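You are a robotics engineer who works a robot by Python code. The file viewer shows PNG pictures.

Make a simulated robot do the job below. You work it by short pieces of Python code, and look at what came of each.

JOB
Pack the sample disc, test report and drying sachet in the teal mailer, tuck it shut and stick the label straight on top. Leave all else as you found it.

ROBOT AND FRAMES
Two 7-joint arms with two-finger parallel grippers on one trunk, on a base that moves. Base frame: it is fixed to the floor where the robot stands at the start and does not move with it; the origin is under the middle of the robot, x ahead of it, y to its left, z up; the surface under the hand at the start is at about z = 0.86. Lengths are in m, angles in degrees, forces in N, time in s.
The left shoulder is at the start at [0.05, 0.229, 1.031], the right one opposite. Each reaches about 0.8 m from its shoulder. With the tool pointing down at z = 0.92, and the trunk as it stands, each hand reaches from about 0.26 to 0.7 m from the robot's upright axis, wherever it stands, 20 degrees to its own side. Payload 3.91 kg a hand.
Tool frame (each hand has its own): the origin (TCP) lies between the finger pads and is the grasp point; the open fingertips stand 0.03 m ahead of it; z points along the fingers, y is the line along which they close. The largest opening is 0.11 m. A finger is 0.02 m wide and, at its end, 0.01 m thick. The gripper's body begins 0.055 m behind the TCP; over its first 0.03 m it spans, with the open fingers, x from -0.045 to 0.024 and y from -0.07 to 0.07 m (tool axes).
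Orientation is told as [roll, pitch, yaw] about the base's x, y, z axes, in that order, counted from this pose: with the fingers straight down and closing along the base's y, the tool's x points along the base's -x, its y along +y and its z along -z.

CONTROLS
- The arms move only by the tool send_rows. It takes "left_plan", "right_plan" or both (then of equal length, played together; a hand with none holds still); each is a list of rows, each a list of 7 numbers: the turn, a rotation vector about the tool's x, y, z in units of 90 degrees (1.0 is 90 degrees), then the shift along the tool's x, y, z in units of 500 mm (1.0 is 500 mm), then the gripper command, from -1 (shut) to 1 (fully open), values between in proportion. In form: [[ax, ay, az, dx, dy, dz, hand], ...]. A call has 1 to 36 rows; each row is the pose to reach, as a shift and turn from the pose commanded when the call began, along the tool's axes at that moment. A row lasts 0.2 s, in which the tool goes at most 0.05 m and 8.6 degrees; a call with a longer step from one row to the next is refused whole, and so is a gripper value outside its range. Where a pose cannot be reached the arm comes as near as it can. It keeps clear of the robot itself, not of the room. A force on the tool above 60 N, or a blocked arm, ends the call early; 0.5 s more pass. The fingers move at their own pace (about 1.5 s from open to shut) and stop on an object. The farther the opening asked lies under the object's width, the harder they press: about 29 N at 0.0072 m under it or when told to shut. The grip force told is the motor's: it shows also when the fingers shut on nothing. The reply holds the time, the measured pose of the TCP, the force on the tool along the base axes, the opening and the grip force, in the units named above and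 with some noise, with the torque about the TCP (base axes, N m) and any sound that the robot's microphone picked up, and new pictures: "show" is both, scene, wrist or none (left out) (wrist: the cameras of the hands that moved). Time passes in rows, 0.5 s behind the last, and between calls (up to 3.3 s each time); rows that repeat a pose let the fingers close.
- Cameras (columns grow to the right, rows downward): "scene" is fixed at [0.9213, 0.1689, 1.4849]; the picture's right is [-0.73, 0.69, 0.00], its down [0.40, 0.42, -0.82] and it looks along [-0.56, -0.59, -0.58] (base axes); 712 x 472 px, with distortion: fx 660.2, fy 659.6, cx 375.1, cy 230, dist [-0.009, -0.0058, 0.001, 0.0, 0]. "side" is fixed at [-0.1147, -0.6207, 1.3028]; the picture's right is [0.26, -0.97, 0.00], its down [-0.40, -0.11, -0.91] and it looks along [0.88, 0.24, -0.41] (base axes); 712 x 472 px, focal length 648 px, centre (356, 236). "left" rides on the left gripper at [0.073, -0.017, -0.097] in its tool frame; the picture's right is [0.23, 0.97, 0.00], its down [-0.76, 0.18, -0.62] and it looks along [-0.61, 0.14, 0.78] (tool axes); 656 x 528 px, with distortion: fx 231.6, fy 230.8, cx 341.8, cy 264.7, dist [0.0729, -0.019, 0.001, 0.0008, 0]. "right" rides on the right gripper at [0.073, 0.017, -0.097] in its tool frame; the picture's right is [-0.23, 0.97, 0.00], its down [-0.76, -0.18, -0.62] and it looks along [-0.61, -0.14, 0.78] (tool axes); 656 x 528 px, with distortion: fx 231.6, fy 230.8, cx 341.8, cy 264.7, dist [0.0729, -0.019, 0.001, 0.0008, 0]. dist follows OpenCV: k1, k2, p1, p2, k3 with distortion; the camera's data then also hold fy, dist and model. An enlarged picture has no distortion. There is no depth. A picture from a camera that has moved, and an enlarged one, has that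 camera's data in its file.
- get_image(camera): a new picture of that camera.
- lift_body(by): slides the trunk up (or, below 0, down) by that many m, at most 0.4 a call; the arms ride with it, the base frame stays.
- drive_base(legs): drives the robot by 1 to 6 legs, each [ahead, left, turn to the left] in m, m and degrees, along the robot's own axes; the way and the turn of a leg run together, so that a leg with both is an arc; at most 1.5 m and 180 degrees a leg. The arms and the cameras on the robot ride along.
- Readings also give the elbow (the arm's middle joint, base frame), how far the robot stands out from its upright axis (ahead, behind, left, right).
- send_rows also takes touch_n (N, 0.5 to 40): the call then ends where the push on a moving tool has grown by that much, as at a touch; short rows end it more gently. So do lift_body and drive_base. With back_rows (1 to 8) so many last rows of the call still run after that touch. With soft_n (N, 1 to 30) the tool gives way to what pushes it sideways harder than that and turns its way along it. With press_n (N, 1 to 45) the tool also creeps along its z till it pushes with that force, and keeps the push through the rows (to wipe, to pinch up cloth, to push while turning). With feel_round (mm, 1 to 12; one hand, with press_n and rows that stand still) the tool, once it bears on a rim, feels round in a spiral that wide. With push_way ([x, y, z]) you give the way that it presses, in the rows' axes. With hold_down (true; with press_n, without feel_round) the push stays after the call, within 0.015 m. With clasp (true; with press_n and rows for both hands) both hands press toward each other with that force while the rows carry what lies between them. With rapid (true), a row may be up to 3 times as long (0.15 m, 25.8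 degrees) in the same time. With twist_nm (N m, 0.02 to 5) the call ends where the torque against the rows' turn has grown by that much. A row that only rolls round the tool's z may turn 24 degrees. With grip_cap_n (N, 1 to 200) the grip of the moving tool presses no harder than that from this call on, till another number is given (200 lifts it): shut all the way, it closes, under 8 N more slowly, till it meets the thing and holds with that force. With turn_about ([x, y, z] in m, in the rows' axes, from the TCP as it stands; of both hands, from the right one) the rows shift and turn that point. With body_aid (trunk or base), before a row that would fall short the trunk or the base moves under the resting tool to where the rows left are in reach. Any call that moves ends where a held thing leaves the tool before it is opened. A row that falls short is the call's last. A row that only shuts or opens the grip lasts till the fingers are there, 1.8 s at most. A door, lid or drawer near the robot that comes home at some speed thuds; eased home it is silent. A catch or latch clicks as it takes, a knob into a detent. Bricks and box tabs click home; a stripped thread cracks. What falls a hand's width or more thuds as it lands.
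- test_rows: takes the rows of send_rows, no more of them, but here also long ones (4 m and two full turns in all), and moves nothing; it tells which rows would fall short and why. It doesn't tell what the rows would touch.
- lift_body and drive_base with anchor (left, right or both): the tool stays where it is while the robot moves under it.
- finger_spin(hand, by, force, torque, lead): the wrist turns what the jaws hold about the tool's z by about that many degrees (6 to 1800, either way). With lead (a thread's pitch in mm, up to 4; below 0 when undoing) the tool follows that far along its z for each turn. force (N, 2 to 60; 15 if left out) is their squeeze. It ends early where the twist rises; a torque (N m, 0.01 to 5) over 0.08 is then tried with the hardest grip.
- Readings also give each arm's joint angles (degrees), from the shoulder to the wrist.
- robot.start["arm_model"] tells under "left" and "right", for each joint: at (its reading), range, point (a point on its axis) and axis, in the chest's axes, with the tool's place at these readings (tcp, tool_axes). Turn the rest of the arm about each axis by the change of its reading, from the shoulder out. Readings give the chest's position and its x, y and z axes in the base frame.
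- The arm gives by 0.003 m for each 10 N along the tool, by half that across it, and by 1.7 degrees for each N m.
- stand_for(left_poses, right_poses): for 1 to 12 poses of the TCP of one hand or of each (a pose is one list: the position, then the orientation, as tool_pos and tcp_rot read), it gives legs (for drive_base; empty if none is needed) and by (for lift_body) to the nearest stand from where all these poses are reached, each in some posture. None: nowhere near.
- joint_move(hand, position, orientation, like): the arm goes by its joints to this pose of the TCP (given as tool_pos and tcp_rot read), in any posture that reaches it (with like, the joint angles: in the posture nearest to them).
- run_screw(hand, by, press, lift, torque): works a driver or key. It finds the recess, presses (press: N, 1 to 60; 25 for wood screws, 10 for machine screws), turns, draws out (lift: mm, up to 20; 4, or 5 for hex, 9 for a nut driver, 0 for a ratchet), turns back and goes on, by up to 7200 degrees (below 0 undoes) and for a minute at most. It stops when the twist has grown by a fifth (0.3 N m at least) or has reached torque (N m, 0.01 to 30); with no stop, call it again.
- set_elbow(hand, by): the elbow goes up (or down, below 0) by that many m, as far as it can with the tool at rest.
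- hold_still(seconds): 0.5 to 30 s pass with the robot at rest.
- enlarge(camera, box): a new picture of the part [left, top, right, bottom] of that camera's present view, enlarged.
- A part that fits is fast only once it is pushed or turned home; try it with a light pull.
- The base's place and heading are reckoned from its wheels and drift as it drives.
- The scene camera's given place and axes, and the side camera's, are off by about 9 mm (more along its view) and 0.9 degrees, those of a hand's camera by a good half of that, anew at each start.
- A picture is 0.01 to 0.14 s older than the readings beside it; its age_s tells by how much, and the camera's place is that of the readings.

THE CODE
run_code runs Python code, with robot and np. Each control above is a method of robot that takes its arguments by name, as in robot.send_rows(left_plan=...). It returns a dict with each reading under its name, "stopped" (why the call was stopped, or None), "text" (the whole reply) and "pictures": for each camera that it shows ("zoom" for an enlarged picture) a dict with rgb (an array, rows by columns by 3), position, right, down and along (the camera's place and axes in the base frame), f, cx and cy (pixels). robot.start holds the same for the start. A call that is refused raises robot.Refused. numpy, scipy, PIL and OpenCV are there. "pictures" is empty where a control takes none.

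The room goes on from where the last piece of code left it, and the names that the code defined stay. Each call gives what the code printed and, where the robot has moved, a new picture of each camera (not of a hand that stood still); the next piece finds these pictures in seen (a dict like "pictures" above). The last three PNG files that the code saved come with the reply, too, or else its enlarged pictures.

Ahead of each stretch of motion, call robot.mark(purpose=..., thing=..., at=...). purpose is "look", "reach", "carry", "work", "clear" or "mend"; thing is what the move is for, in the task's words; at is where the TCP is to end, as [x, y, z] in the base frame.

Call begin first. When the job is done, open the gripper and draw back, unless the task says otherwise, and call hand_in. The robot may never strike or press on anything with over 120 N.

Request:
begin()

```text
The code runs in /workdir/runs/start0.
time: 0.0
left_tool_pos: [0.4733, -0.0231, 1.0323]
left_tcp_rot: [-0.1, 0.1, 0.1]
left_wrist_force: [-0.6, -0.5, -0.3]
left_wrist_torque: [-0.02, -0.01, -0.03]
left_width: 0.1099
left_grip_force: 0.0
left_joint angles: [108.7, 4.4, -81.1, 67.7, -76.1, 106.2, -113.1]
left_elbow: [0.3424, 0.2356, 1.134]
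right_tool_pos: [0.3545, -0.3238, 1.1022]
right_tcp_rot: [0.0, 0.1, 0.1]
right_wrist_force: [0.5, -0.1, -0.6]
right_wrist_torque: [0.01, 0.0, 0.05]
right_width: 0.1103
right_grip_force: 0.0
right_joint angles: [-7.8, 128.9, 32.9, 103.0, -46.9, 99.0, -149.1]
right_elbow: [0.0926, -0.4643, 1.2319]
trunk travel left (down, up): [-0.251, 0.252]
robot x, y, heading: [-0.0045, 0.0009, 0.2]
stands out: [0.519, 0.295, 0.298, 0.538]
chest position: [-0.0004, 0.0002, 1.0309]
chest axes: [[1.0, 0.0, 0.0], [0.0, 1.0, 0.0], [0.0, 0.0, 1.0]]
at 0 s; pictures: scene, right, left, side
```

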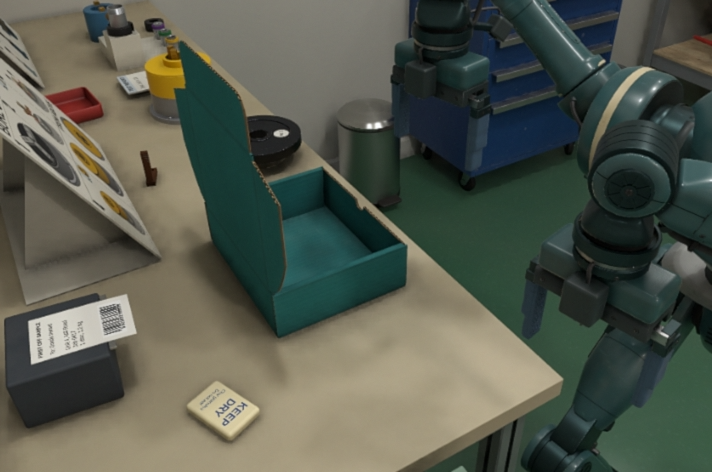

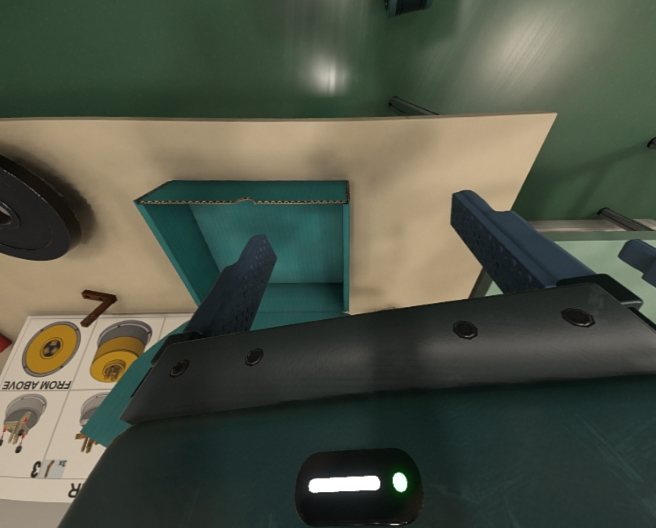

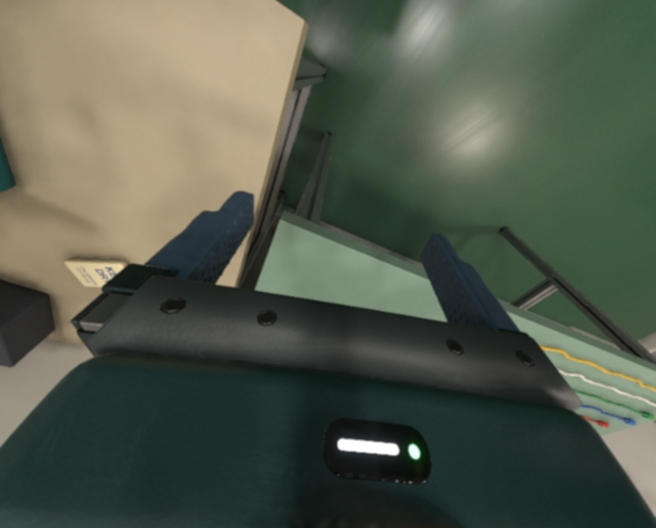

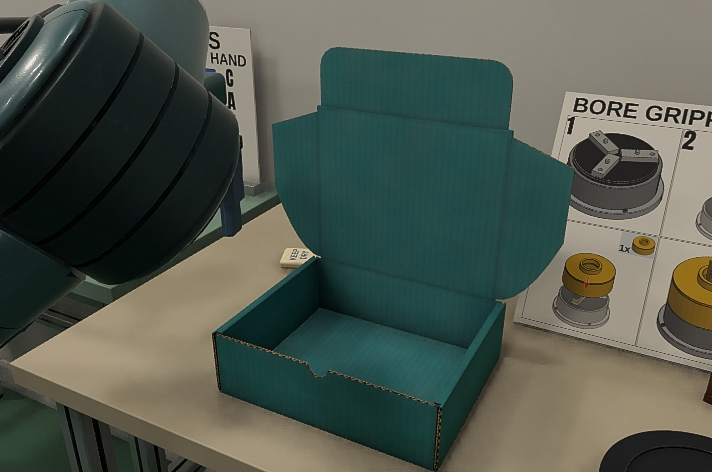

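```python
import numpy as np, cv2
from PIL import Image
print(robot.start.keys())
for k,v in robot.start['pictures'].items():
    print(k,{a:b for a,b in v.items() if a!='rgb'})
print(robot.start['arm_model'])
print([m for m in dir(robot) if not m.startswith('_')])
def save(rgb,name,s=1):
    im=Image.fromarray(rgb)
    if s!=1: im=im.resize((int(im.width*s),int(im.height*s)),Image.LANCZOS)
    im.save(name)
save(robot.start['pictures']['scene']['rgb'],'a.png',2)
save(robot.start['pictures']['side']['rgb'],'b.png',2)
save(robot.start['pictures']['right']['rgb'],'c.png',2)
```

```text
dict_keys(['stopped', 'text', 'time', 'left_tool_pos', 'left_tcp_rot', 'left_wrist_force', 'left_wrist_torque', 'left_width', 'left_grip_force', 'left_joint angles', 'left_elbow', 'right_tool_pos', 'right_tcp_rot', 'right_wrist_force', 'right_wrist_torque', 'right_width', 'right_grip_force', 'right_joint angles', 'right_elbow', 'trunk travel left (down, up)', 'robot x, y, heading', 'stands out', 'chest position', 'chest axes', 'pictures', 'arm_model'])
scene {'position': array([0.9213, 0.1689, 1.4849]), 'right': array([-0.7256,  0.6881,  0.    ]), 'down': array([ 0.3982,  0.4199, -0.8156]), 'along': array([-0.5612, -0.5918, -0.5786]), 'f': 660.2, 'cx': 375.1, 'cy': 230.0, 'fy': 659.6, 'dist': array([-0.009 , -0.0058,  0.001 ,  0.    ,  0.    ]), 'model': 'radial', 'age_s': 0.084}
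right {'position': array([ 0.2804, -0.3062,  1.1983]), 'right': array([0.2274, 0.9738, 0.001 ]), 'down': array([ 0.7619, -0.1786,  0.6226]), 'along': array([ 0.6065, -0.1408, -0.7826]), 'f': 231.6, 'cx': 341.8, 'cy': 264.7, 'fy': 230.8, 'dist': array([ 0.0729, -0.019 ,  0.001 ,  0.0008,  0.    ]), 'model': 'radial', 'age_s': 0.048}
left {'position': array([ 0.401 , -0.0405,  1.1284]), 'right': array([-2.301e-01,  9.731e-01,  1.000e-04]), 'down': array([0.7615, 0.18  , 0.6226]), 'along': array([ 0.606 ,  0.1434, -0.7825]), 'f': 231.6, 'cx': 341.8, 'cy': 264.7, 'fy': 230.8, 'dist': array([ 0.0729, -0.019 ,  0.001 ,  0.0008,  0.    ]), 'model': 'radial', 'age_s': 0.046}
side {'position': array([-0.1147, -0.6207,  1.3028]), 'right': array([ 0.2594, -0.9658,  0.    ]), 'down': array([-0.3985, -0.107 , -0.9109]), 'along': array([ 0.8797,  0.2363, -0.4126]), 'f': 648.4, 'cx': 356.0, 'cy': 236.0, 'age_s': 0.089}
{'left': {'at': [108.65, 4.38, -81.06, 67.74, -76.14, 106.21, -113.1], 'range': [[-66.0, 170.0], [-23.0, 147.0], [-147.0, 147.0], [2.0, 144.0], [-164.0, 164.0], [-115.0, 115.0], [-172.0, 172.0]], 'point': [[0.05, 0.1646, 0.0], [0.05, 0.229, 0.0], [0.1379, 0.2361, 0.0297], [0.3433, 0.233, 0.1023], [0.3969, 0.1571, 0.1337], [0.474, -0.0229, 0.1907], [0.474, -0.0229, 0.1357]], 'axis': [[0.0, -1.0, 0.0], [-0.3198, 0.0, 0.9475], [-0.9447, -0.0764, -0.3189], [0.3272, -0.155, -0.9322], [-0.378, 0.8826, -0.2794], [0.9192, 0.3937, 0.0003], [-0.0004, 0.0002, 1.0]], 'slides': [False, False, False, False, False, False, False], 'tcp': [0.4741, -0.023, 0.0007], 'tool_axes': [[-1.0, -0.0015, -0.0004], [-0.0015, 1.0, -0.0002], [0.0004, -0.0002, -1.0]]}, 'right': {'at': [-7.82, 128.92, 32.94, 103.0, -46.85, 99.0, -149.06], 'range': [[-66.0, 170.0], [-23.0, 147.0], [-147.0, 147.0], [2.0,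 144.0], [-164.0, 164.0], [-115.0, 115.0], [-172.0, 172.0]], 'point': [[0.05, -0.1646, 0.0], [0.05, -0.229, 0.0], [0.0579, -0.3014, 0.0579], [0.0943, -0.4634, 0.199], [0.1812, -0.4282, 0.2276], [0.354, -0.3246, 0.2597], [0.3541, -0.3246, 0.2047]], 'axis': [[0.0, -1.0, 0.0], [-0.9907, 0.0, 0.136], [0.0855, -0.778, 0.6224], [-0.4499, 0.5273, 0.7209], [0.847, 0.5078, 0.1571], [-0.5143, 0.8576, 0.0004], [0.0003, 0.0007, -1.0]], 'slides': [False, False, False, False, False, False, False], 'tcp': [0.3541, -0.3245, 0.0697], 'tool_axes': [[-1.0, -0.0002, -0.0003], [-0.0002, 1.0, 0.0007], [0.0003, 0.0007, -1.0]]}}
['Refused', 'start']
at 0 s; pictures: a.png, b.png, c.png
```

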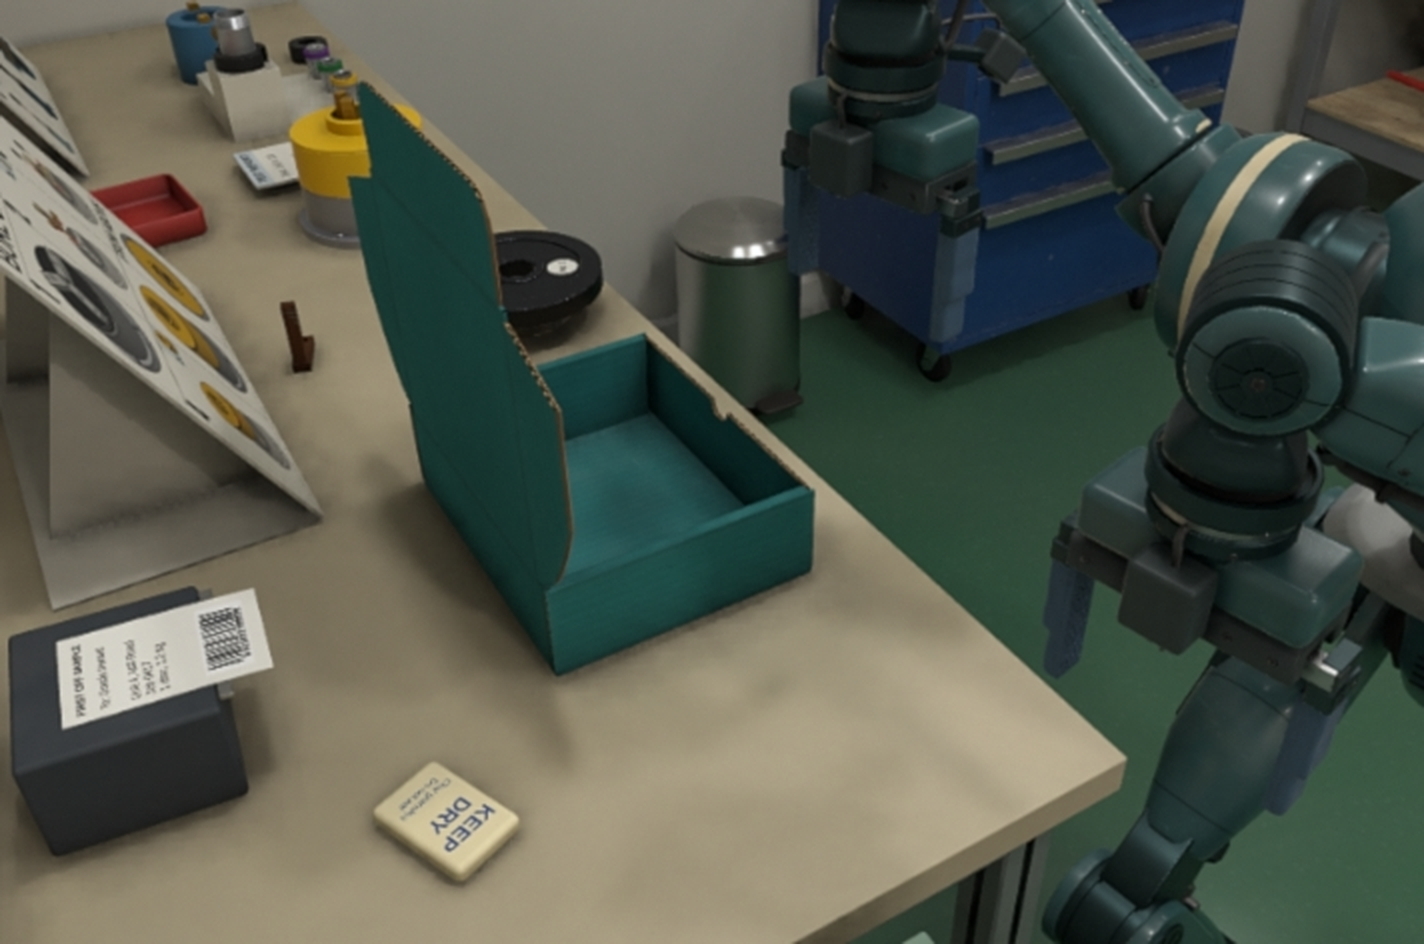

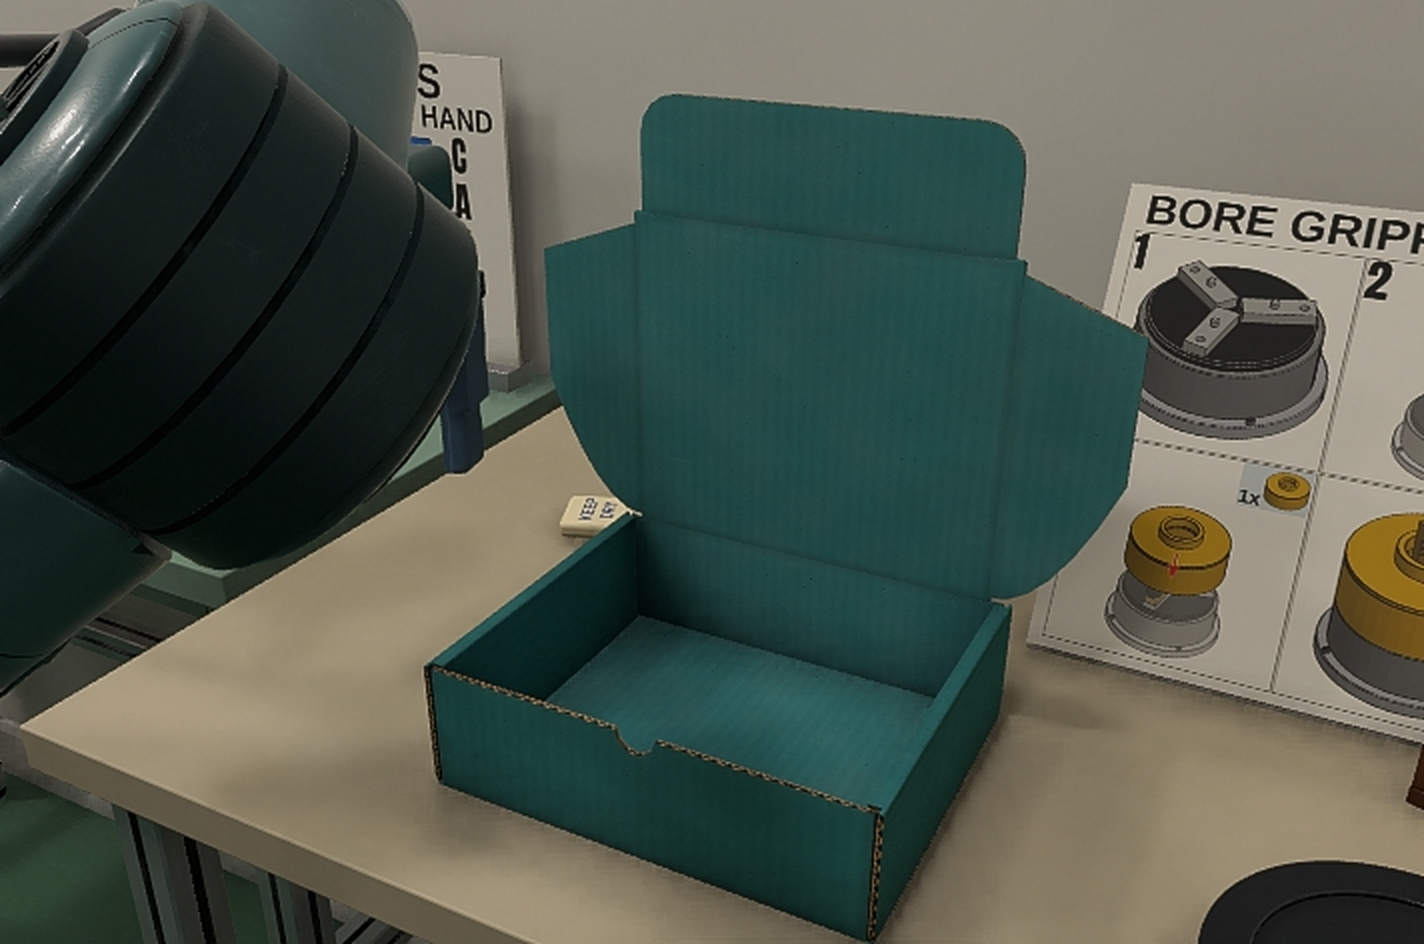

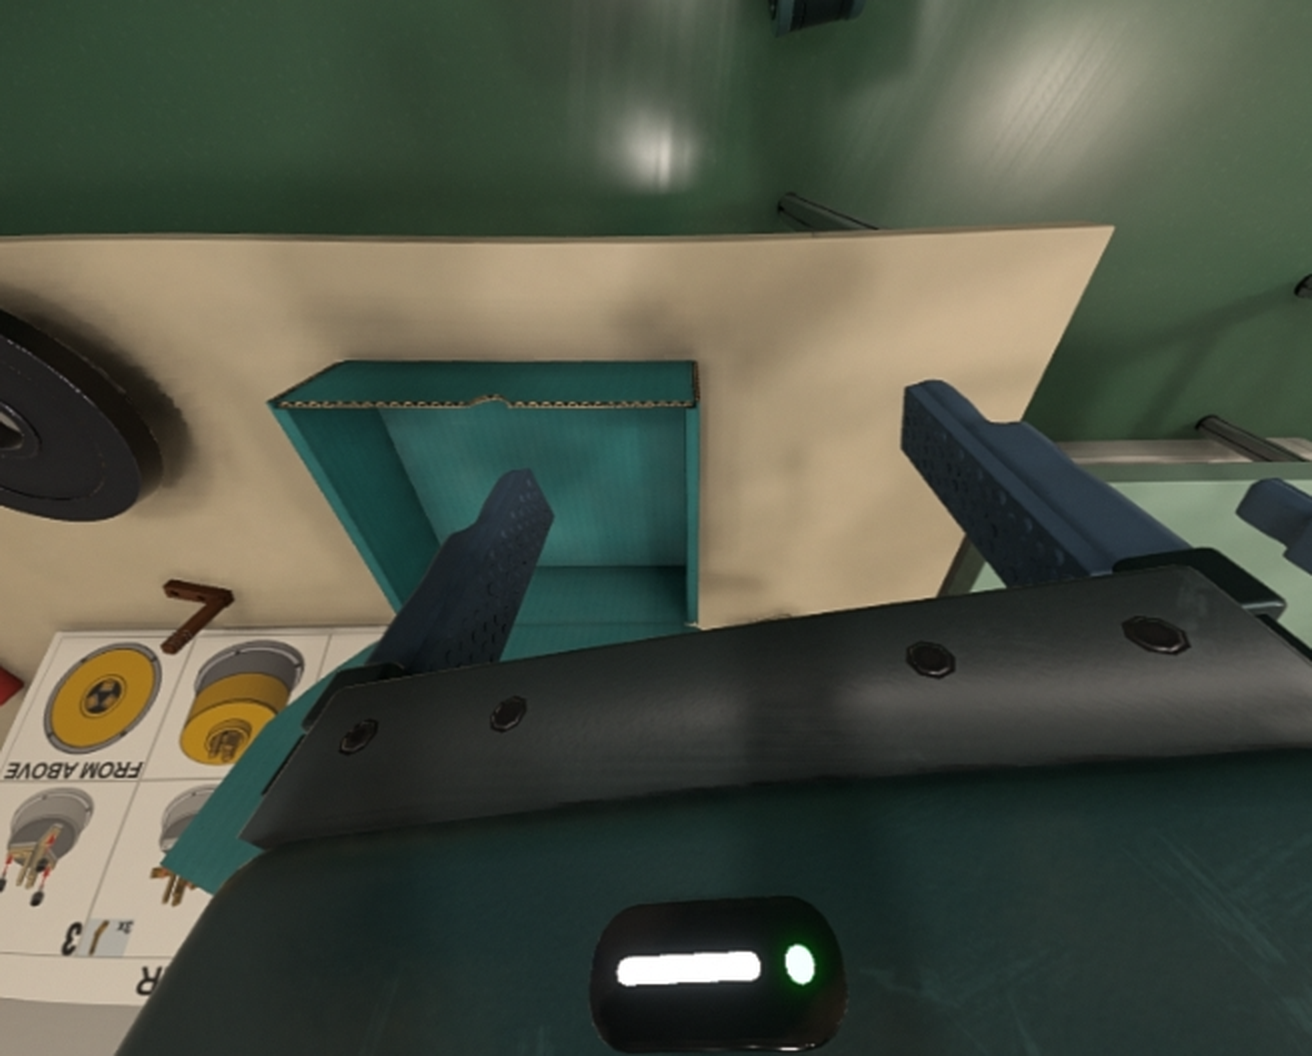

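```python
Z={}
def zoom(cam,box,name):
    r=robot.enlarge(camera=cam,box=box)
    p=r['pictures']['zoom']; Z[name]=p
    save(p['rgb'],name+'.png')
    return p
p=zoom('scene',[70,0,230,130],'z1'); print(p['rgb'].shape,{a:b for a,b in p.items() if a!='rgb'})
p=zoom('scene',[220,95,340,185],'z2')
p=zoom('scene',[100,55,180,115],'z3')
```

```text
(475, 712, 3) {'position': array([0.9213, 0.1689, 1.4849]), 'right': array([-0.7256,  0.6881,  0.    ]), 'down': array([ 0.3982,  0.4199, -0.8156]), 'along': array([-0.5612, -0.5918, -0.5786]), 'f': 2388.8, 'cx': 1173.1, 'cy': 837.3, 'age_s': 0.084}
at 0 s; pictures: z1.png, z2.png, z3.png
```

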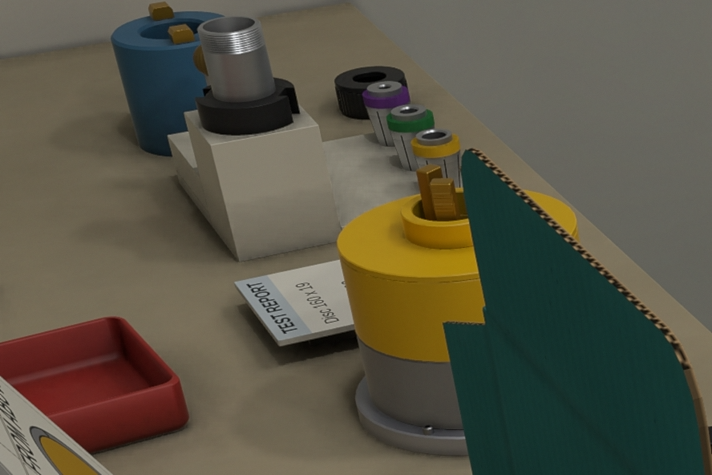

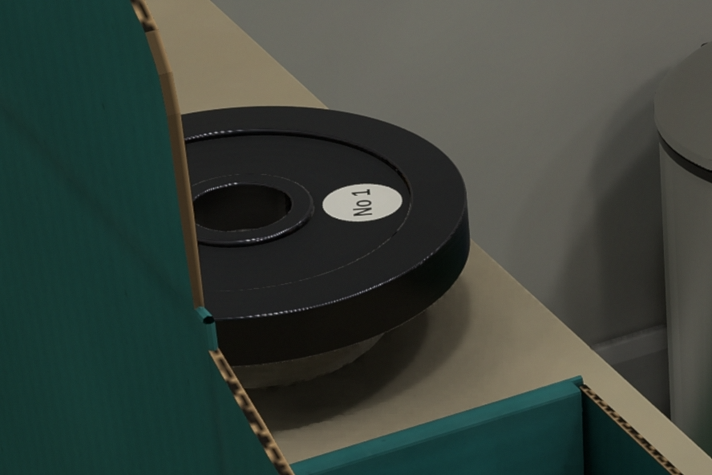

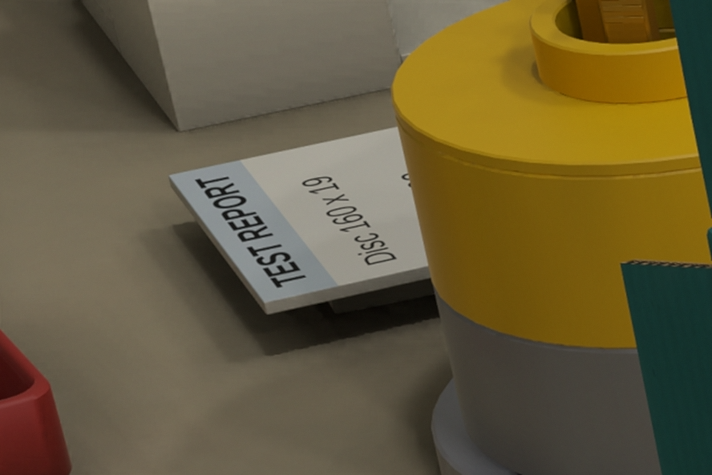

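```python
p=zoom('scene',[0,275,160,435],'z4')
p=zoom('scene',[170,365,280,455],'z5')
p=zoom('scene',[190,140,430,350],'z6')
```

```text
at 0 s; pictures: z4.png, z5.png, z6.png
```

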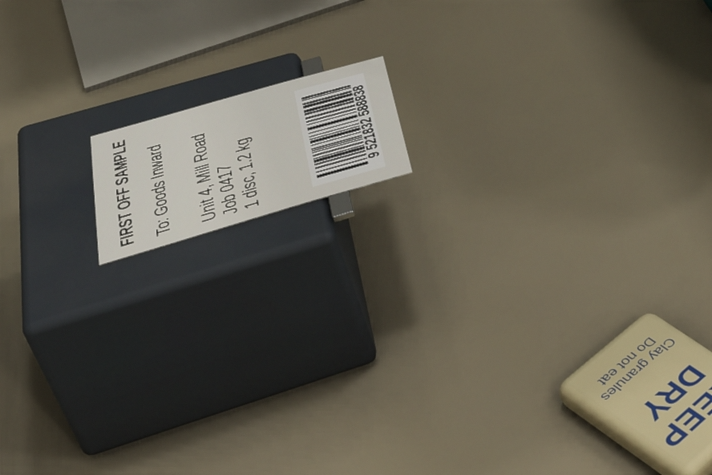

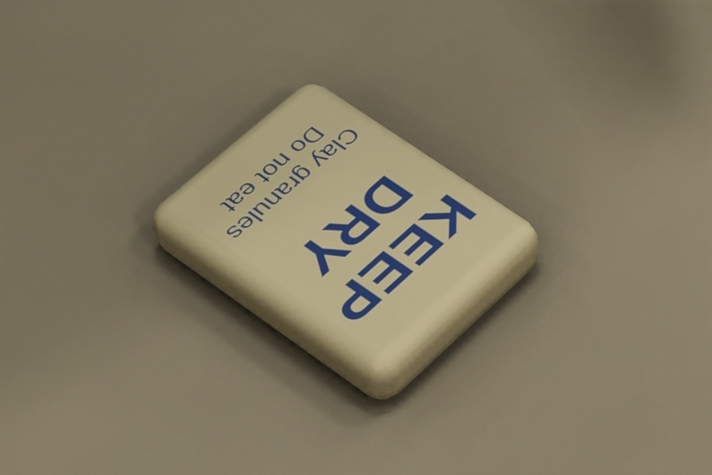

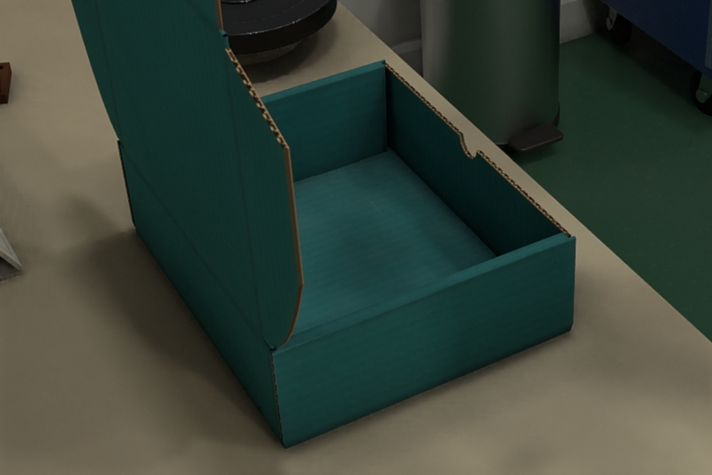

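```python
p=zoom('side',[200,230,380,410],'z7')
p=zoom('side',[380,270,560,472],'z8')
p=zoom('side',[255,30,590,310],'z9')
```

```text
at 0 s; pictures: z7.png, z8.png, z9.png
```

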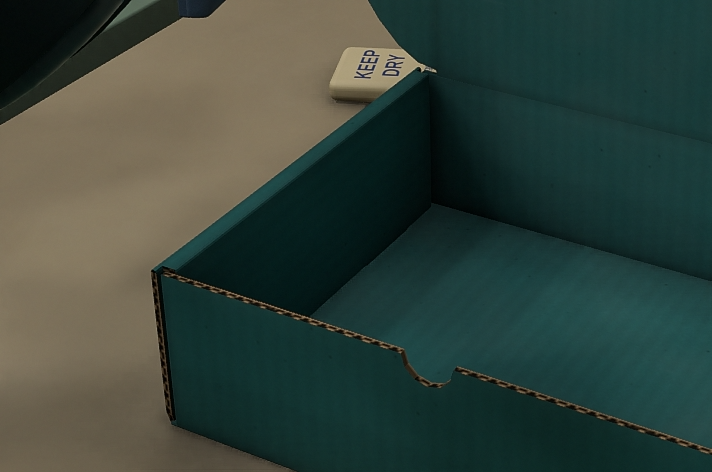

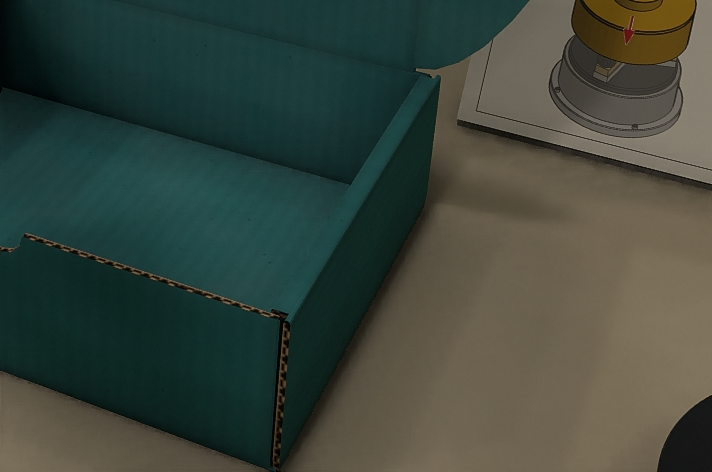

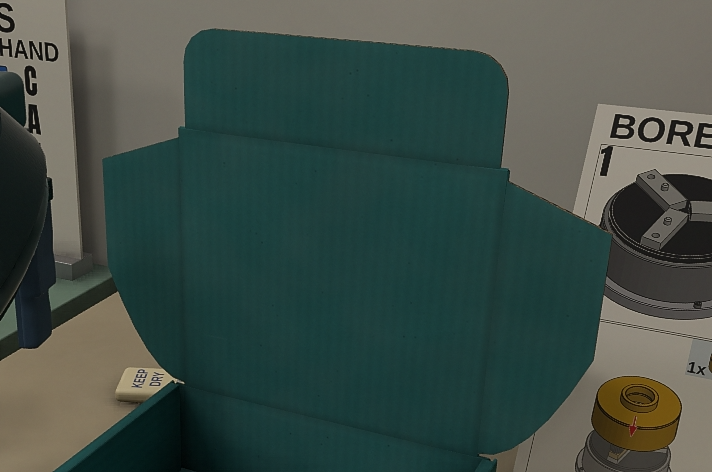

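```python
from scipy.spatial.transform import Rotation as Rot
np.set_printoptions(precision=4,suppress=True,linewidth=150)
def ray(p,u,v):
    fx=p['f']; fy=p.get('fy',fx)
    if 'dist' in p and p['dist'] is not None:
        K=np.array([[fx,0,p['cx']],[0,fy,p['cy']],[0,0,1]])
        x,y=cv2.undistortPointsIter(np.array([[[u,v]]],float),K,np.array(p['dist'],float),None,None,(cv2.TERM_CRITERIA_COUNT|cv2.TERM_CRITERIA_EPS,100,1e-9))[0,0] if hasattr(cv2,'undistortPointsIter') else cv2.undistortPoints(np.array([[[u,v]]],float),K,np.array(p['dist'],float))[0,0]
    else:
        x=(u-p['cx'])/fx; y=(v-p['cy'])/fy
    d=np.array(p['along'])+x*np.array(p['right'])+y*np.array(p['down'])
    return np.array(p['position']),d/np.linalg.norm(d)
def proj(p,X):
    d=np.array(X)-p['position']
    z=d@p['along']; x=d@p['right']/z; y=d@p['down']/z
    if 'dist' in p and p['dist'] is not None:
        k1,k2,p1,p2,k3=p['dist']; r2=x*x+y*y; k=1+k1*r2+k2*r2**2+k3*r2**3
        x,y=x*k+2*p1*x*y+p2*(r2+2*x*x), y*k+p1*(r2+2*y*y)+2*p2*x*y
    return np.stack([p['cx']+p['f']*x,p['cy']+p.get('fy',p['f'])*y],-1)
def onz(p,u,v,z):
    o,d=ray(p,u,v); return o+d*(z-o[2])/d[2]
def tri(*obs):
    A=np.zeros((3,3));b=np.zeros(3);R=[]
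    for p,u,v in obs:
        o,d=ray(p,u,v);M=np.eye(3)-np.outer(d,d);A+=M;b+=M@o;R.append((o,M))
    X=np.linalg.solve(A,b)
    return X,np.array([np.linalg.norm(M@(X-o)) for o,M in R])
P0=robot.start['pictures']
sc,sd,rc,lc=P0['scene'],P0['side'],P0['right'],P0['left']
pts={
'FLtop':[(Z['z6'],575,237),(Z['z7'],152,270),(rc,349.5,201.5)],
'FRtop':[(Z['z6'],384,61),(Z['z8'],290,321),(rc,134,201)],
'FLbot':[(Z['z6'],572,329),(Z['z7'],169,422),(rc,348.5,180.5)],
'FRbot':[(Z['z8'],277,468),(rc,172,180.5)],
'BLtop':[(Z['z6'],274,350),(Z['z7'],418,68),(rc,349,312)],
'BRtop':[(Z['z6'],119,141),(Z['z8'],441,77)],
'BRbot':[(Z['z6'],134,229),(Z['z8'],426,205)],
'tablecorner':[(sc,563,379.5),(sd,11,362),(rc,557,113),(lc,305,21)],
'wingLtop':[(Z['z6'],288,148),(Z['z9'],103,158)],
'wingRtop':[(Z['z3'],622,263),(Z['z9'],612,235)],
'lidLtop':[(Z['z2'],208,318),(Z['z9'],179,127)],
'notch':[(Z['z6'],471,157),(Z['z7'],432,385),(rc,245.5,199)],
}
for k,o in pts.items(): print(k,*tri(*o))
```

```text
FLtop [ 0.3899 -0.3281  0.9411] [0.003  0.0051 0.0057]
FRtop [ 0.3372 -0.5725  0.9377] [0.0061 0.0033 0.0078]
FLbot [ 0.3901 -0.328   0.8682] [0.003  0.0054 0.006 ]
FRbot [ 0.3433 -0.5717  0.8562] [0.0037 0.0037]
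BLtop [ 0.5848 -0.371   0.9402] [0.0028 0.0059 0.0067]
BRtop [ 0.5296 -0.6197  0.9395] [0.0001 0.0001]
BRbot [ 0.5302 -0.6193  0.8664] [0. 0.]
tablecorner [ 0.3763 -0.0753  0.8669] [0.0029 0.0049 0.0029 0.0018]
wingLtop [ 0.5938 -0.3251  1.1041] [0.0021 0.0021]
wingRtop [ 0.5202 -0.6708  1.1038] [0.0021 0.0021]
lidLtop [ 0.5807 -0.3879  1.1335] [0.001 0.001]
notch [ 0.3644 -0.451   0.9275] [0.004  0.0045 0.0059]
at 0 s; pictures: none, as the robot has not moved
```

```python
p=zoom('scene',[500,220,712,430],'g1')
p=zoom('scene',[370,20,520,190],'g2')
p=zoom('side',[190,160,280,250],'g3')
```

```text
at 0 s; pictures: g1.png, g2.png, g3.png
```

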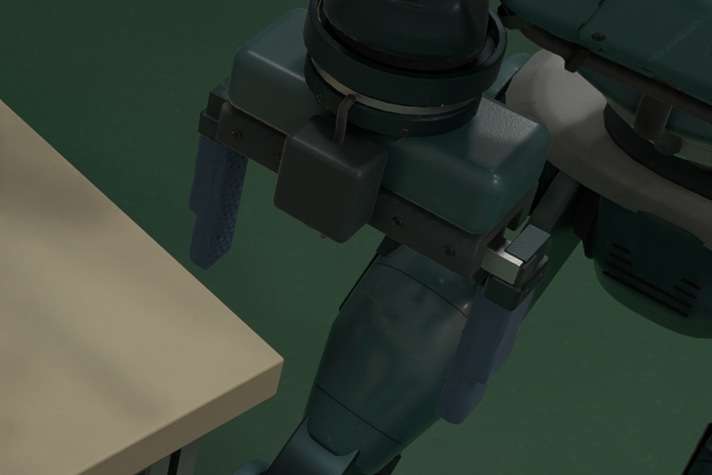

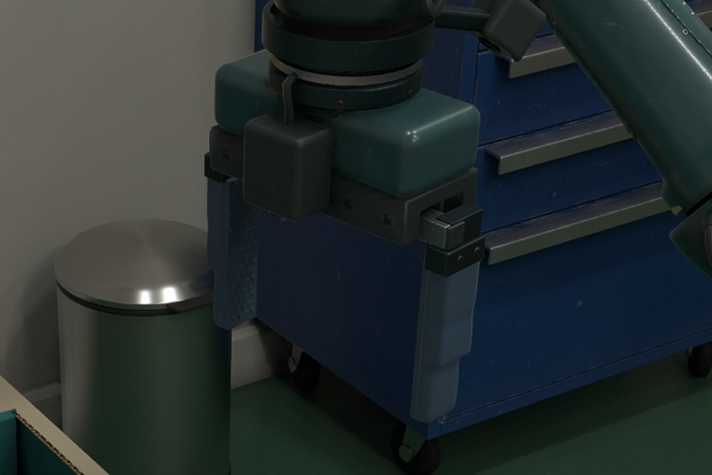

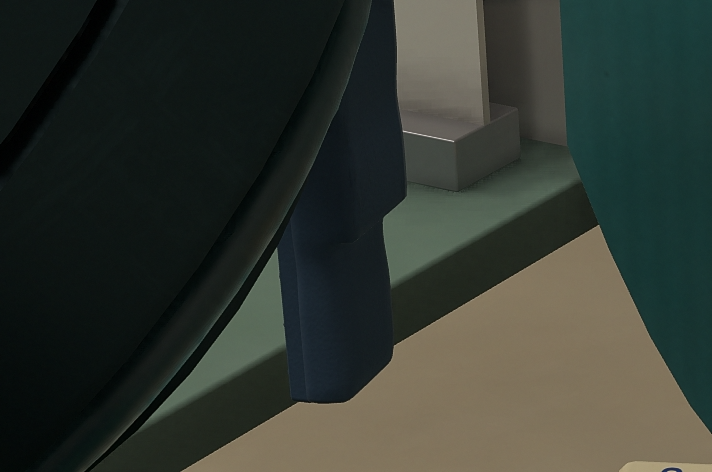

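```python
p=zoom('right',[120,150,370,350],'g4')
p=zoom('right',[0,130,200,350],'g5')
p=zoom('left',[0,130,280,380],'g6')
```

```text
at 0 s; pictures: g4.png, g5.png, g6.png
```

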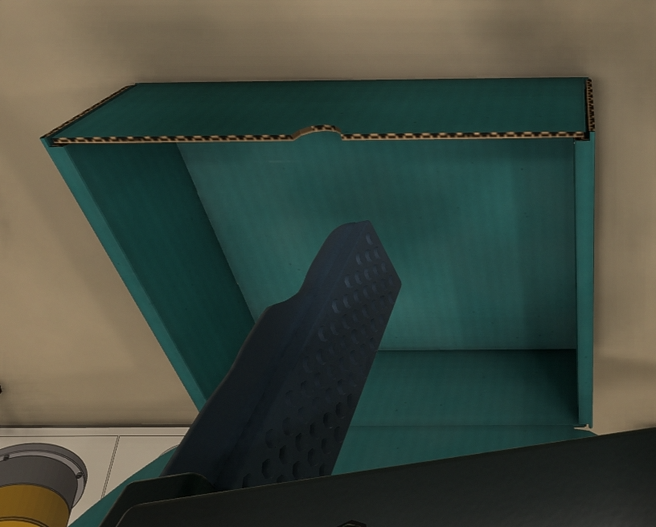

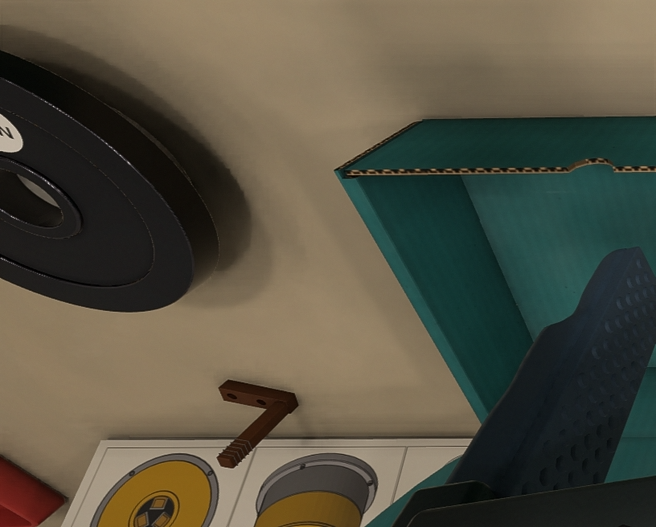

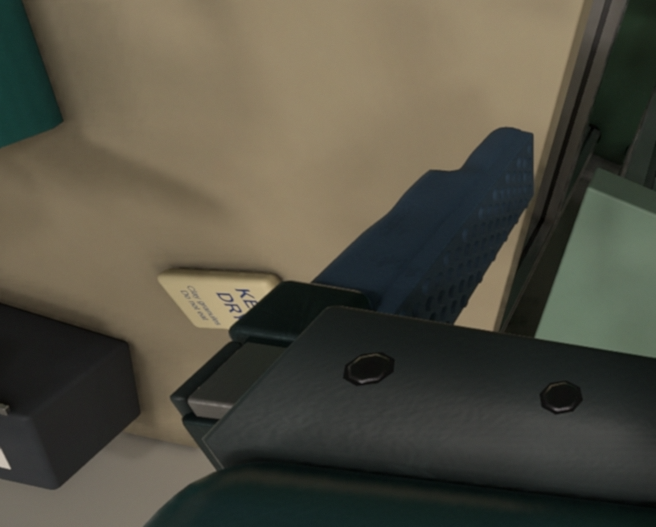

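```python
R0=np.diag([-1.,1,-1])
def Rof(rpy): return Rot.from_euler('xyz',rpy,degrees=True).as_matrix()@R0
def rpyof(R): return Rot.from_matrix(R@R0.T).as_euler('xyz',degrees=True)
S=robot.start
def tips(r,h):
    p=np.array(r[h+'_tool_pos']);R=Rof(r[h+'_tcp_rot']);w=r[h+'_width']/2
    return {(sx,sy,o):p+R@np.array([sx*0.01,sy*(w+o*0.01),0.03]) for sx in(-1,1) for sy in(-1,1) for o in (0,1)}
def draw(p,X,name,s=1,lines=None,col=(255,0,0)):
    im=np.ascontiguousarray(cv2.resize(p['rgb'],None,fx=s,fy=s,interpolation=cv2.INTER_CUBIC))
    for x in X:
        u=(proj(p,x)+0.5)*s-0.5
        if np.all(np.abs(u)<5000): cv2.circle(im,(int(round(u[0])),int(round(u[1]))),2,col,-1)
    if lines:
        for L in lines:
            u=(proj(p,np.array(L))+0.5)*s-0.5
            cv2.polylines(im,[np.round(u*16).astype(np.int32)],False,(255,255,0),1,cv2.LINE_AA,4)
    if name: save(im,name)
    return im
T=list(tips(S,'left').values())+list(tips(S,'right').values())
a=draw(Z['g1'],T,None);b=draw(Z['g2'],T,None);c=draw(Z['g3'],T,None)
save(np.hstack([a,b]),'a.png');save(c,'b.png')
p=zoom('right',[200,130,560,350],'g7');p=zoom('left',[130,130,520,350],'g8')
save(np.hstack([draw(Z['g7'],T,None),draw(Z['g8'],T,None)]),'c.png')
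save(np.hstack([a,b]),'a.png');save(c,'b.png')
```

```text
at 0 s; pictures: c.png, a.png, b.png
```

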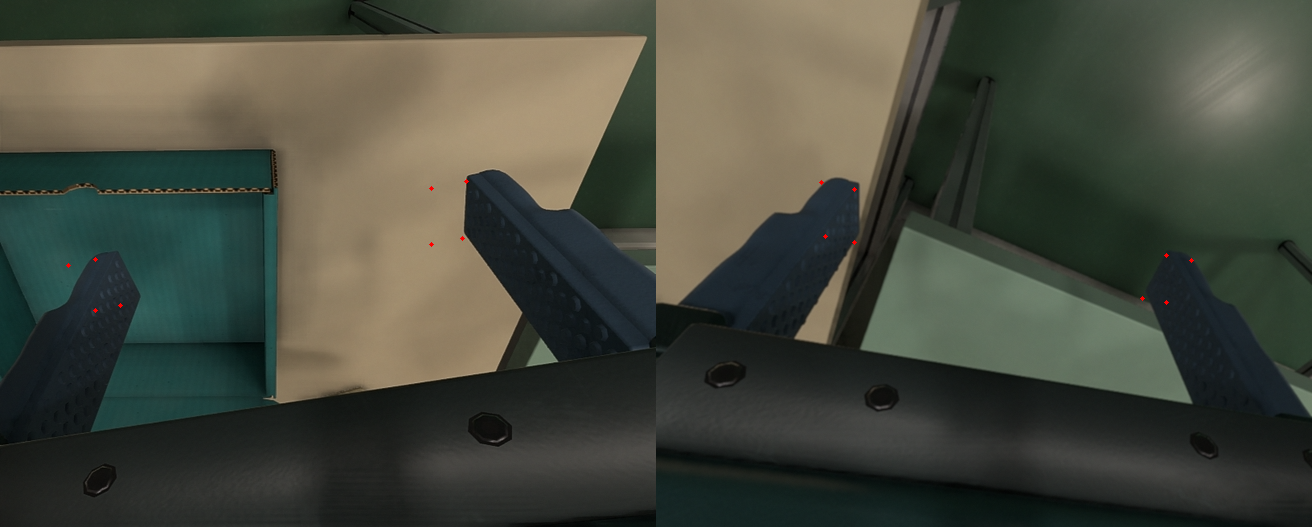

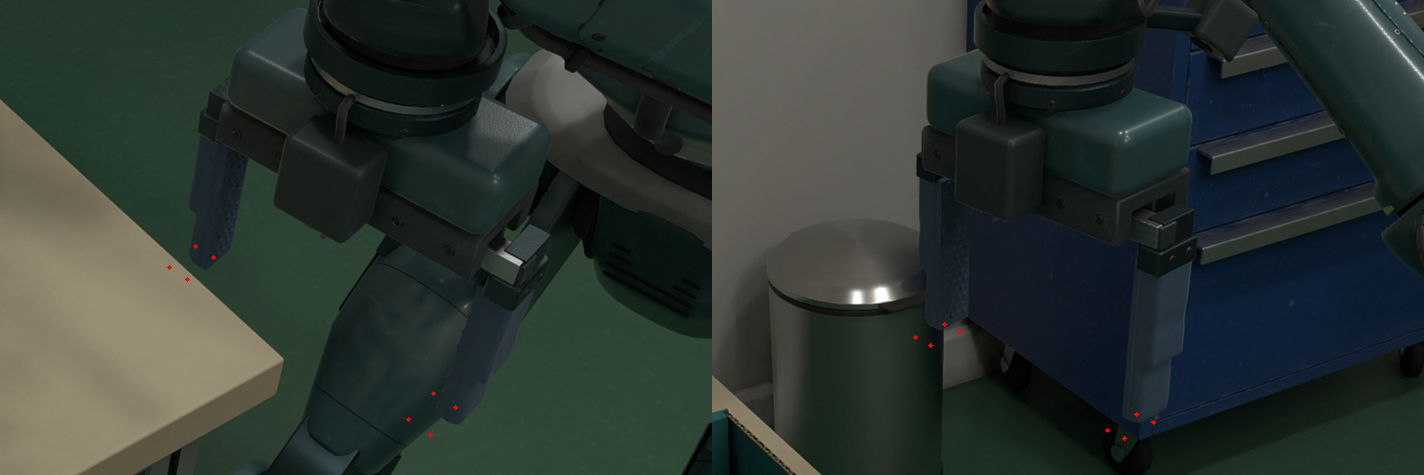

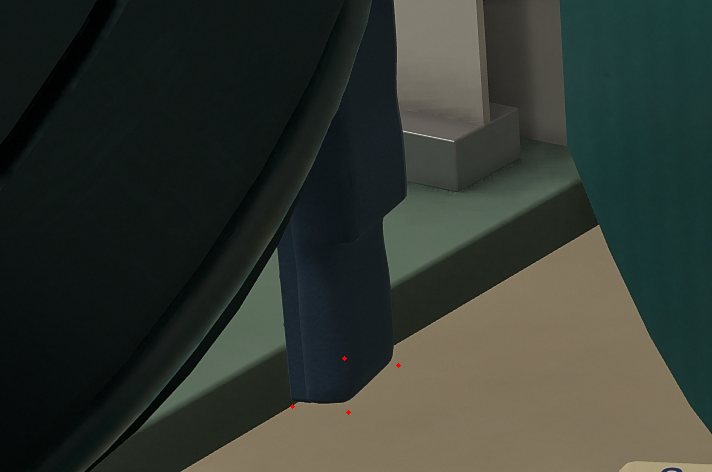

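```python
from scipy.optimize import least_squares
CAM={k:np.zeros(6) for k in ['scene','side','left','right']}
for k in Z: pass
camof={'z1':'scene','z2':'scene','z3':'scene','z4':'scene','z5':'scene','z6':'scene','g1':'scene','g2':'scene','z7':'side','z8':'side','z9':'side','g3':'side','g4':'right','g5':'right','g7':'right','g6':'left','g8':'left'}
for k,c in camof.items(): Z[k]['cam']=c
for k in P0: P0[k]['cam']=k; Z[k+'0']=P0[k]
def zoom(cam,box,name,sv=True):
    r=robot.enlarge(camera=cam,box=[int(round(b)) for b in box])
    p=r['pictures']['zoom']; p['cam']=cam; Z[name]=p
    if sv: save(p['rgb'],name+'.png')
    return p
def cor(p,C=None):
    if isinstance(p,str): p=Z[p]
    c=(C or CAM)[p['cam']]
    A=np.stack([p['right'],p['down'],p['along']],1)
    B=A@Rot.from_rotvec(c[3:]).as_matrix()
    q=dict(p);q['position']=p['position']+A@c[:3];q['right'],q['down'],q['along']=B.T
    return q
tl,tr=tips(S,'left'),tips(S,'right')
known=[('g7',119,252,tr[1,-1,0]),('g7',140,297,tr[-1,-1,0]),('g7',468,176,tr[1,1,0]),('g7',465,233,tr[-1,1,0]),
('g8',203,184,tl[1,-1,0]),('g8',203,237,tl[-1,-1,0]),('g8',512,252,tl[1,1,0]),('g8',490,295,tl[-1,1,0]),
('g1',206,270,tl[-1,-1,0]),('g1',231,247,tl[1,-1,0]),('g1',436,412,tl[-1,1,0]),
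('g2',229,331,tr[-1,-1,0]),('g2',256,316,tr[1,-1,0]),('g2',411,417,tr[-1,1,0]),('g3',291,400,tl[1,-1,0])]
boxobs={(0,1,1):[('z6',575,237),('z7',152,270),('g4',595,133)],
(0,-1,1):[('z6',384,61),('z8',290,321),('g4',41,138),('g5',335,170)],
(0,1,0):[('z6',572,330),('z7',169,423),('g4',591,77)],
(0,-1,0):[('z8',279,470),('g4',135,83),('g5',421,119)],
(1,1,1):[('z6',274,350),('z7',418,68),('g4',592,427)],
(1,1,0):[('z6',286,447),('g6',63,121)],
(1,-1,1):[('z6',119,141),('z8',441,77)],
(1,-1,0):[('z6',134,229),('z8',426,206)]}
free={'tc':[('g1',283,358),('g7',647,36),('side0',11,362),('left0',305,21)],
'wingL':[('z6',288,148),('z9',103,158)],'wingR':[('z3',622,263),('z9',612,235)],'lidL':[('z2',208,318),('z9',179,127)],
'notch':[('z6',471,157),('z7',432,385),('g4',321,128)],'board':[('z8',457,121),('z6',22,268)]}
def boxpt(b,k):
    x,y,z,a,D,W,H=b; u=np.array([np.cos(a),np.sin(a),0]);v=np.array([-np.sin(a),np.cos(a),0])
    return np.array([x,y,z])+u*D*k[0]+v*W/2*k[1]+np.array([0,0,H*k[2]])
def rerr(C,n,u,v,X,sig):
    p=cor(n,C); d=np.linalg.norm(X-p['position'])
    return (proj(p,X)-[u,v])/p['f']*((X-p['position'])@p['along'])/sig
names=list(CAM)
def res(x):
    C={k:x[6*i:6*i+6] for i,k in enumerate(names)}; b=x[24:31]; F=x[31:].reshape(-1,3); r=[]
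    for k in names:
        s=1 if k in('scene','side') else 0.6
        r+=list(C[k][:3]/(np.array([.005,.005,.008])*s))+list(C[k][3:]/(np.radians(0.55)*s))
    for n,u,v,X in known: r+=list(rerr(C,n,u,v,X,0.001))
    for k,o in boxobs.items():
        for n,u,v in o: r+=list(rerr(C,n,u,v,boxpt(b,k),0.0012))
    for X,(k,o) in zip(F,free.items()):
        for n,u,v in o: r+=list(rerr(C,n,u,v,X,0.0012))
    r.append((F[0,2]-b[2])/0.001); r.append((b[2]-0.86)/0.005)
    return np.array(r)
x0=np.r_[np.zeros(24),[0.365,-0.45,0.86,-0.22,0.2,0.25,0.075],np.concatenate([tri(*[(Z[n],u,v) for n,u,v in o])[0] for o in free.values()])]
sol=least_squares(res,x0,x_scale=0.01);x=sol.x
for i,k in enumerate(names): CAM[k]=x[6*i:6*i+6].copy(); print(k,CAM[k][:3]*1000,np.degrees(CAM[k][3:]))
B=x[24:31].copy();print(B,np.degrees(B[3]));print(dict(zip(free,x[31:].reshape(-1,3))));print(np.round(sol.fun,1))
cov=np.linalg.inv(sol.jac.T@sol.jac);print(np.sqrt(np.diag(cov))[24:31])
```

```text
scene [ 26.1513 119.3856 128.0622] [ 8.9385  0.5575 -6.4179]
side [ 59.7695  42.3064 114.9587] [  7.0487 -14.9124  -5.1452]
left [ -6.2835  11.4054 -12.3327] [4.1819 2.4431 0.4324]
right [-23.9186   3.1241  19.2691] [ 1.2882  9.7921 -2.1217]
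[ 0.366  -0.3945  0.9089 -0.0433  0.174   0.1955  0.063 ] -2.4826169192687004
{'tc': array([ 0.3466, -0.0687,  0.9028]), 'wingL': array([ 0.6428, -0.1583,  1.1198]), 'wingR': array([ 0.5548, -0.534 ,  1.1033]), 'lidL': array([ 0.6418, -0.2151,  1.1407]), 'notch': array([ 0.3652, -0.4025,  0.9621]), 'board': array([ 0.6046, -0.4745,  0.9259])}
[  5.2  23.9  16.   16.3   1.  -11.7  12.    8.5  14.4  12.8 -27.1  -9.4  -2.1   3.8  -2.6  12.7   7.4   1.3  -8.    1.    4.    3.9  29.7  -6.4
 -13.5  -2.8 -13.9   0.7  -2.8   3.4  -5.8   4.9   3.1   5.    2.2   4.   -8.    3.2  -7.6   2.3 -13.8   4.4 -10.8   6.3   2.1  15.5 -15.6  -7.
 -12.5  -3.4 -11.   -6.1 -97.6  -2.5  12.5  -7.2  13.4  -1.5   9.5  -9.4   2.6  12.1  -5.6  -7.4   3.4   4.5   3.3   4.5   7.4  -2.1  12.4   2.6
   3.5  -9.7  -4.3  -0.7   0.5   2.6   0.8   2.7  14.4 -17.2  26.9  14.3  15.   -0.2   8.1 -10.1   4.    5.2  -0.2  -1.7   8.9   6.   -6.3   5.6
  10.8  10.7  19.    5.7   1.2   1.   36.5  -8.3   7.2 -19.1  11.8   7.6  12.4  -7.   -0.4  -1.   -0.5   1.    3.4   3.6   3.7  -3.3   3.5   0.3
   7.   -2.1   2.5  -3.2  -1.4   1.2  -1.2  -1.3  -6.1   9.8]
[0.0008 0.0009 0.0009 0.0036 0.0009 0.001  0.0007]
at 0 s; pictures: none, as the robot has not moved
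```

```python
known[-1]=('g3',291,400,tr[1,-1,0])
sol=least_squares(res,x0,x_scale=0.01);x=sol.x
for i,k in enumerate(names): CAM[k]=x[6*i:6*i+6].copy(); print(k,CAM[k][:3]*1000,np.degrees(CAM[k][3:]))
B=x[24:31].copy();print(B,np.degrees(B[3]));print(dict(zip(free,x[31:].reshape(-1,3))));print(np.round(sol.fun,1))
cov=np.linalg.inv(sol.jac.T@sol.jac);print(np.sqrt(np.diag(cov))[24:31])
```

```text
scene [-9.0676  1.5917  9.7412] [-0.259   0.2525  0.2453]
side [ 0.3481 -1.4171  4.3058] [-0.2613 -0.1121 -0.1831]
left [-0.4389  1.6329 -1.8053] [-0.0199 -0.3333 -0.5286]
right [-7.9016  2.8314  3.2611] [ 0.0901 -0.3463 -0.0415]
[ 0.366  -0.4536  0.8623 -0.217   0.1986  0.2481  0.0739] -12.43392498815858
{'tc': array([ 0.3783, -0.0797,  0.8618]), 'wingL': array([ 0.5991, -0.3234,  1.1004]), 'wingR': array([ 0.5242, -0.6679,  1.0995]), 'lidL': array([ 0.5864, -0.3854,  1.1297]), 'notch': array([ 0.3665, -0.4548,  0.9245]), 'board': array([ 0.6131, -0.6289,  0.8653])}
[-1.8  0.3  1.2 -0.5  0.5  0.4  0.1 -0.3  0.5 -0.5 -0.2 -0.3 -0.1  0.5 -0.4 -0.1 -1.  -1.6 -2.6  0.9  0.7  0.3 -1.  -0.1 -0.3 -0.5  0.8  0.2 -0.7
 -0.1 -0.8  0.5  0.6 -0.   0.5 -0.2  0.1  0.2 -0.5 -0.1  0.1  0.1  0.6  0.5 -1.2 -0.2 -0.2 -0.6  0.9 -0.  -0.7 -0.9 -0.  -0.5  0.1  0.3  0.6 -0.2
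 -0.3 -0.4  0.2  0.1 -0.1 -0.2 -0.1  0.5 -0.1  0.6  0.1  0.5  0.4 -0.   0.  -0.4 -0.   0.8 -0.7 -0.1 -0.2  0.  -0.2  0.6 -0.2  0.3  0.2 -0.2 -0.4
  0.4 -0.4  0.7  0.  -0.5 -0.5 -0.1  0.6  0.2 -0.4  0.2  0.2  0.   0.7  0.6  0.1  0.1 -0.5 -0.3 -0.2 -0.1 -0.2  0.1  0.3  0.4  0.3 -0.4  0.   0.
  0.  -0.  -0.5 -0.5  0.1  0.   0.6 -0.5  0.  -0.   0.   0.  -0.5  0.5]
[0.0008 0.001  0.001  0.0031 0.0009 0.001  0.0007]
at 0 s; pictures: none, as the robot has not moved
```

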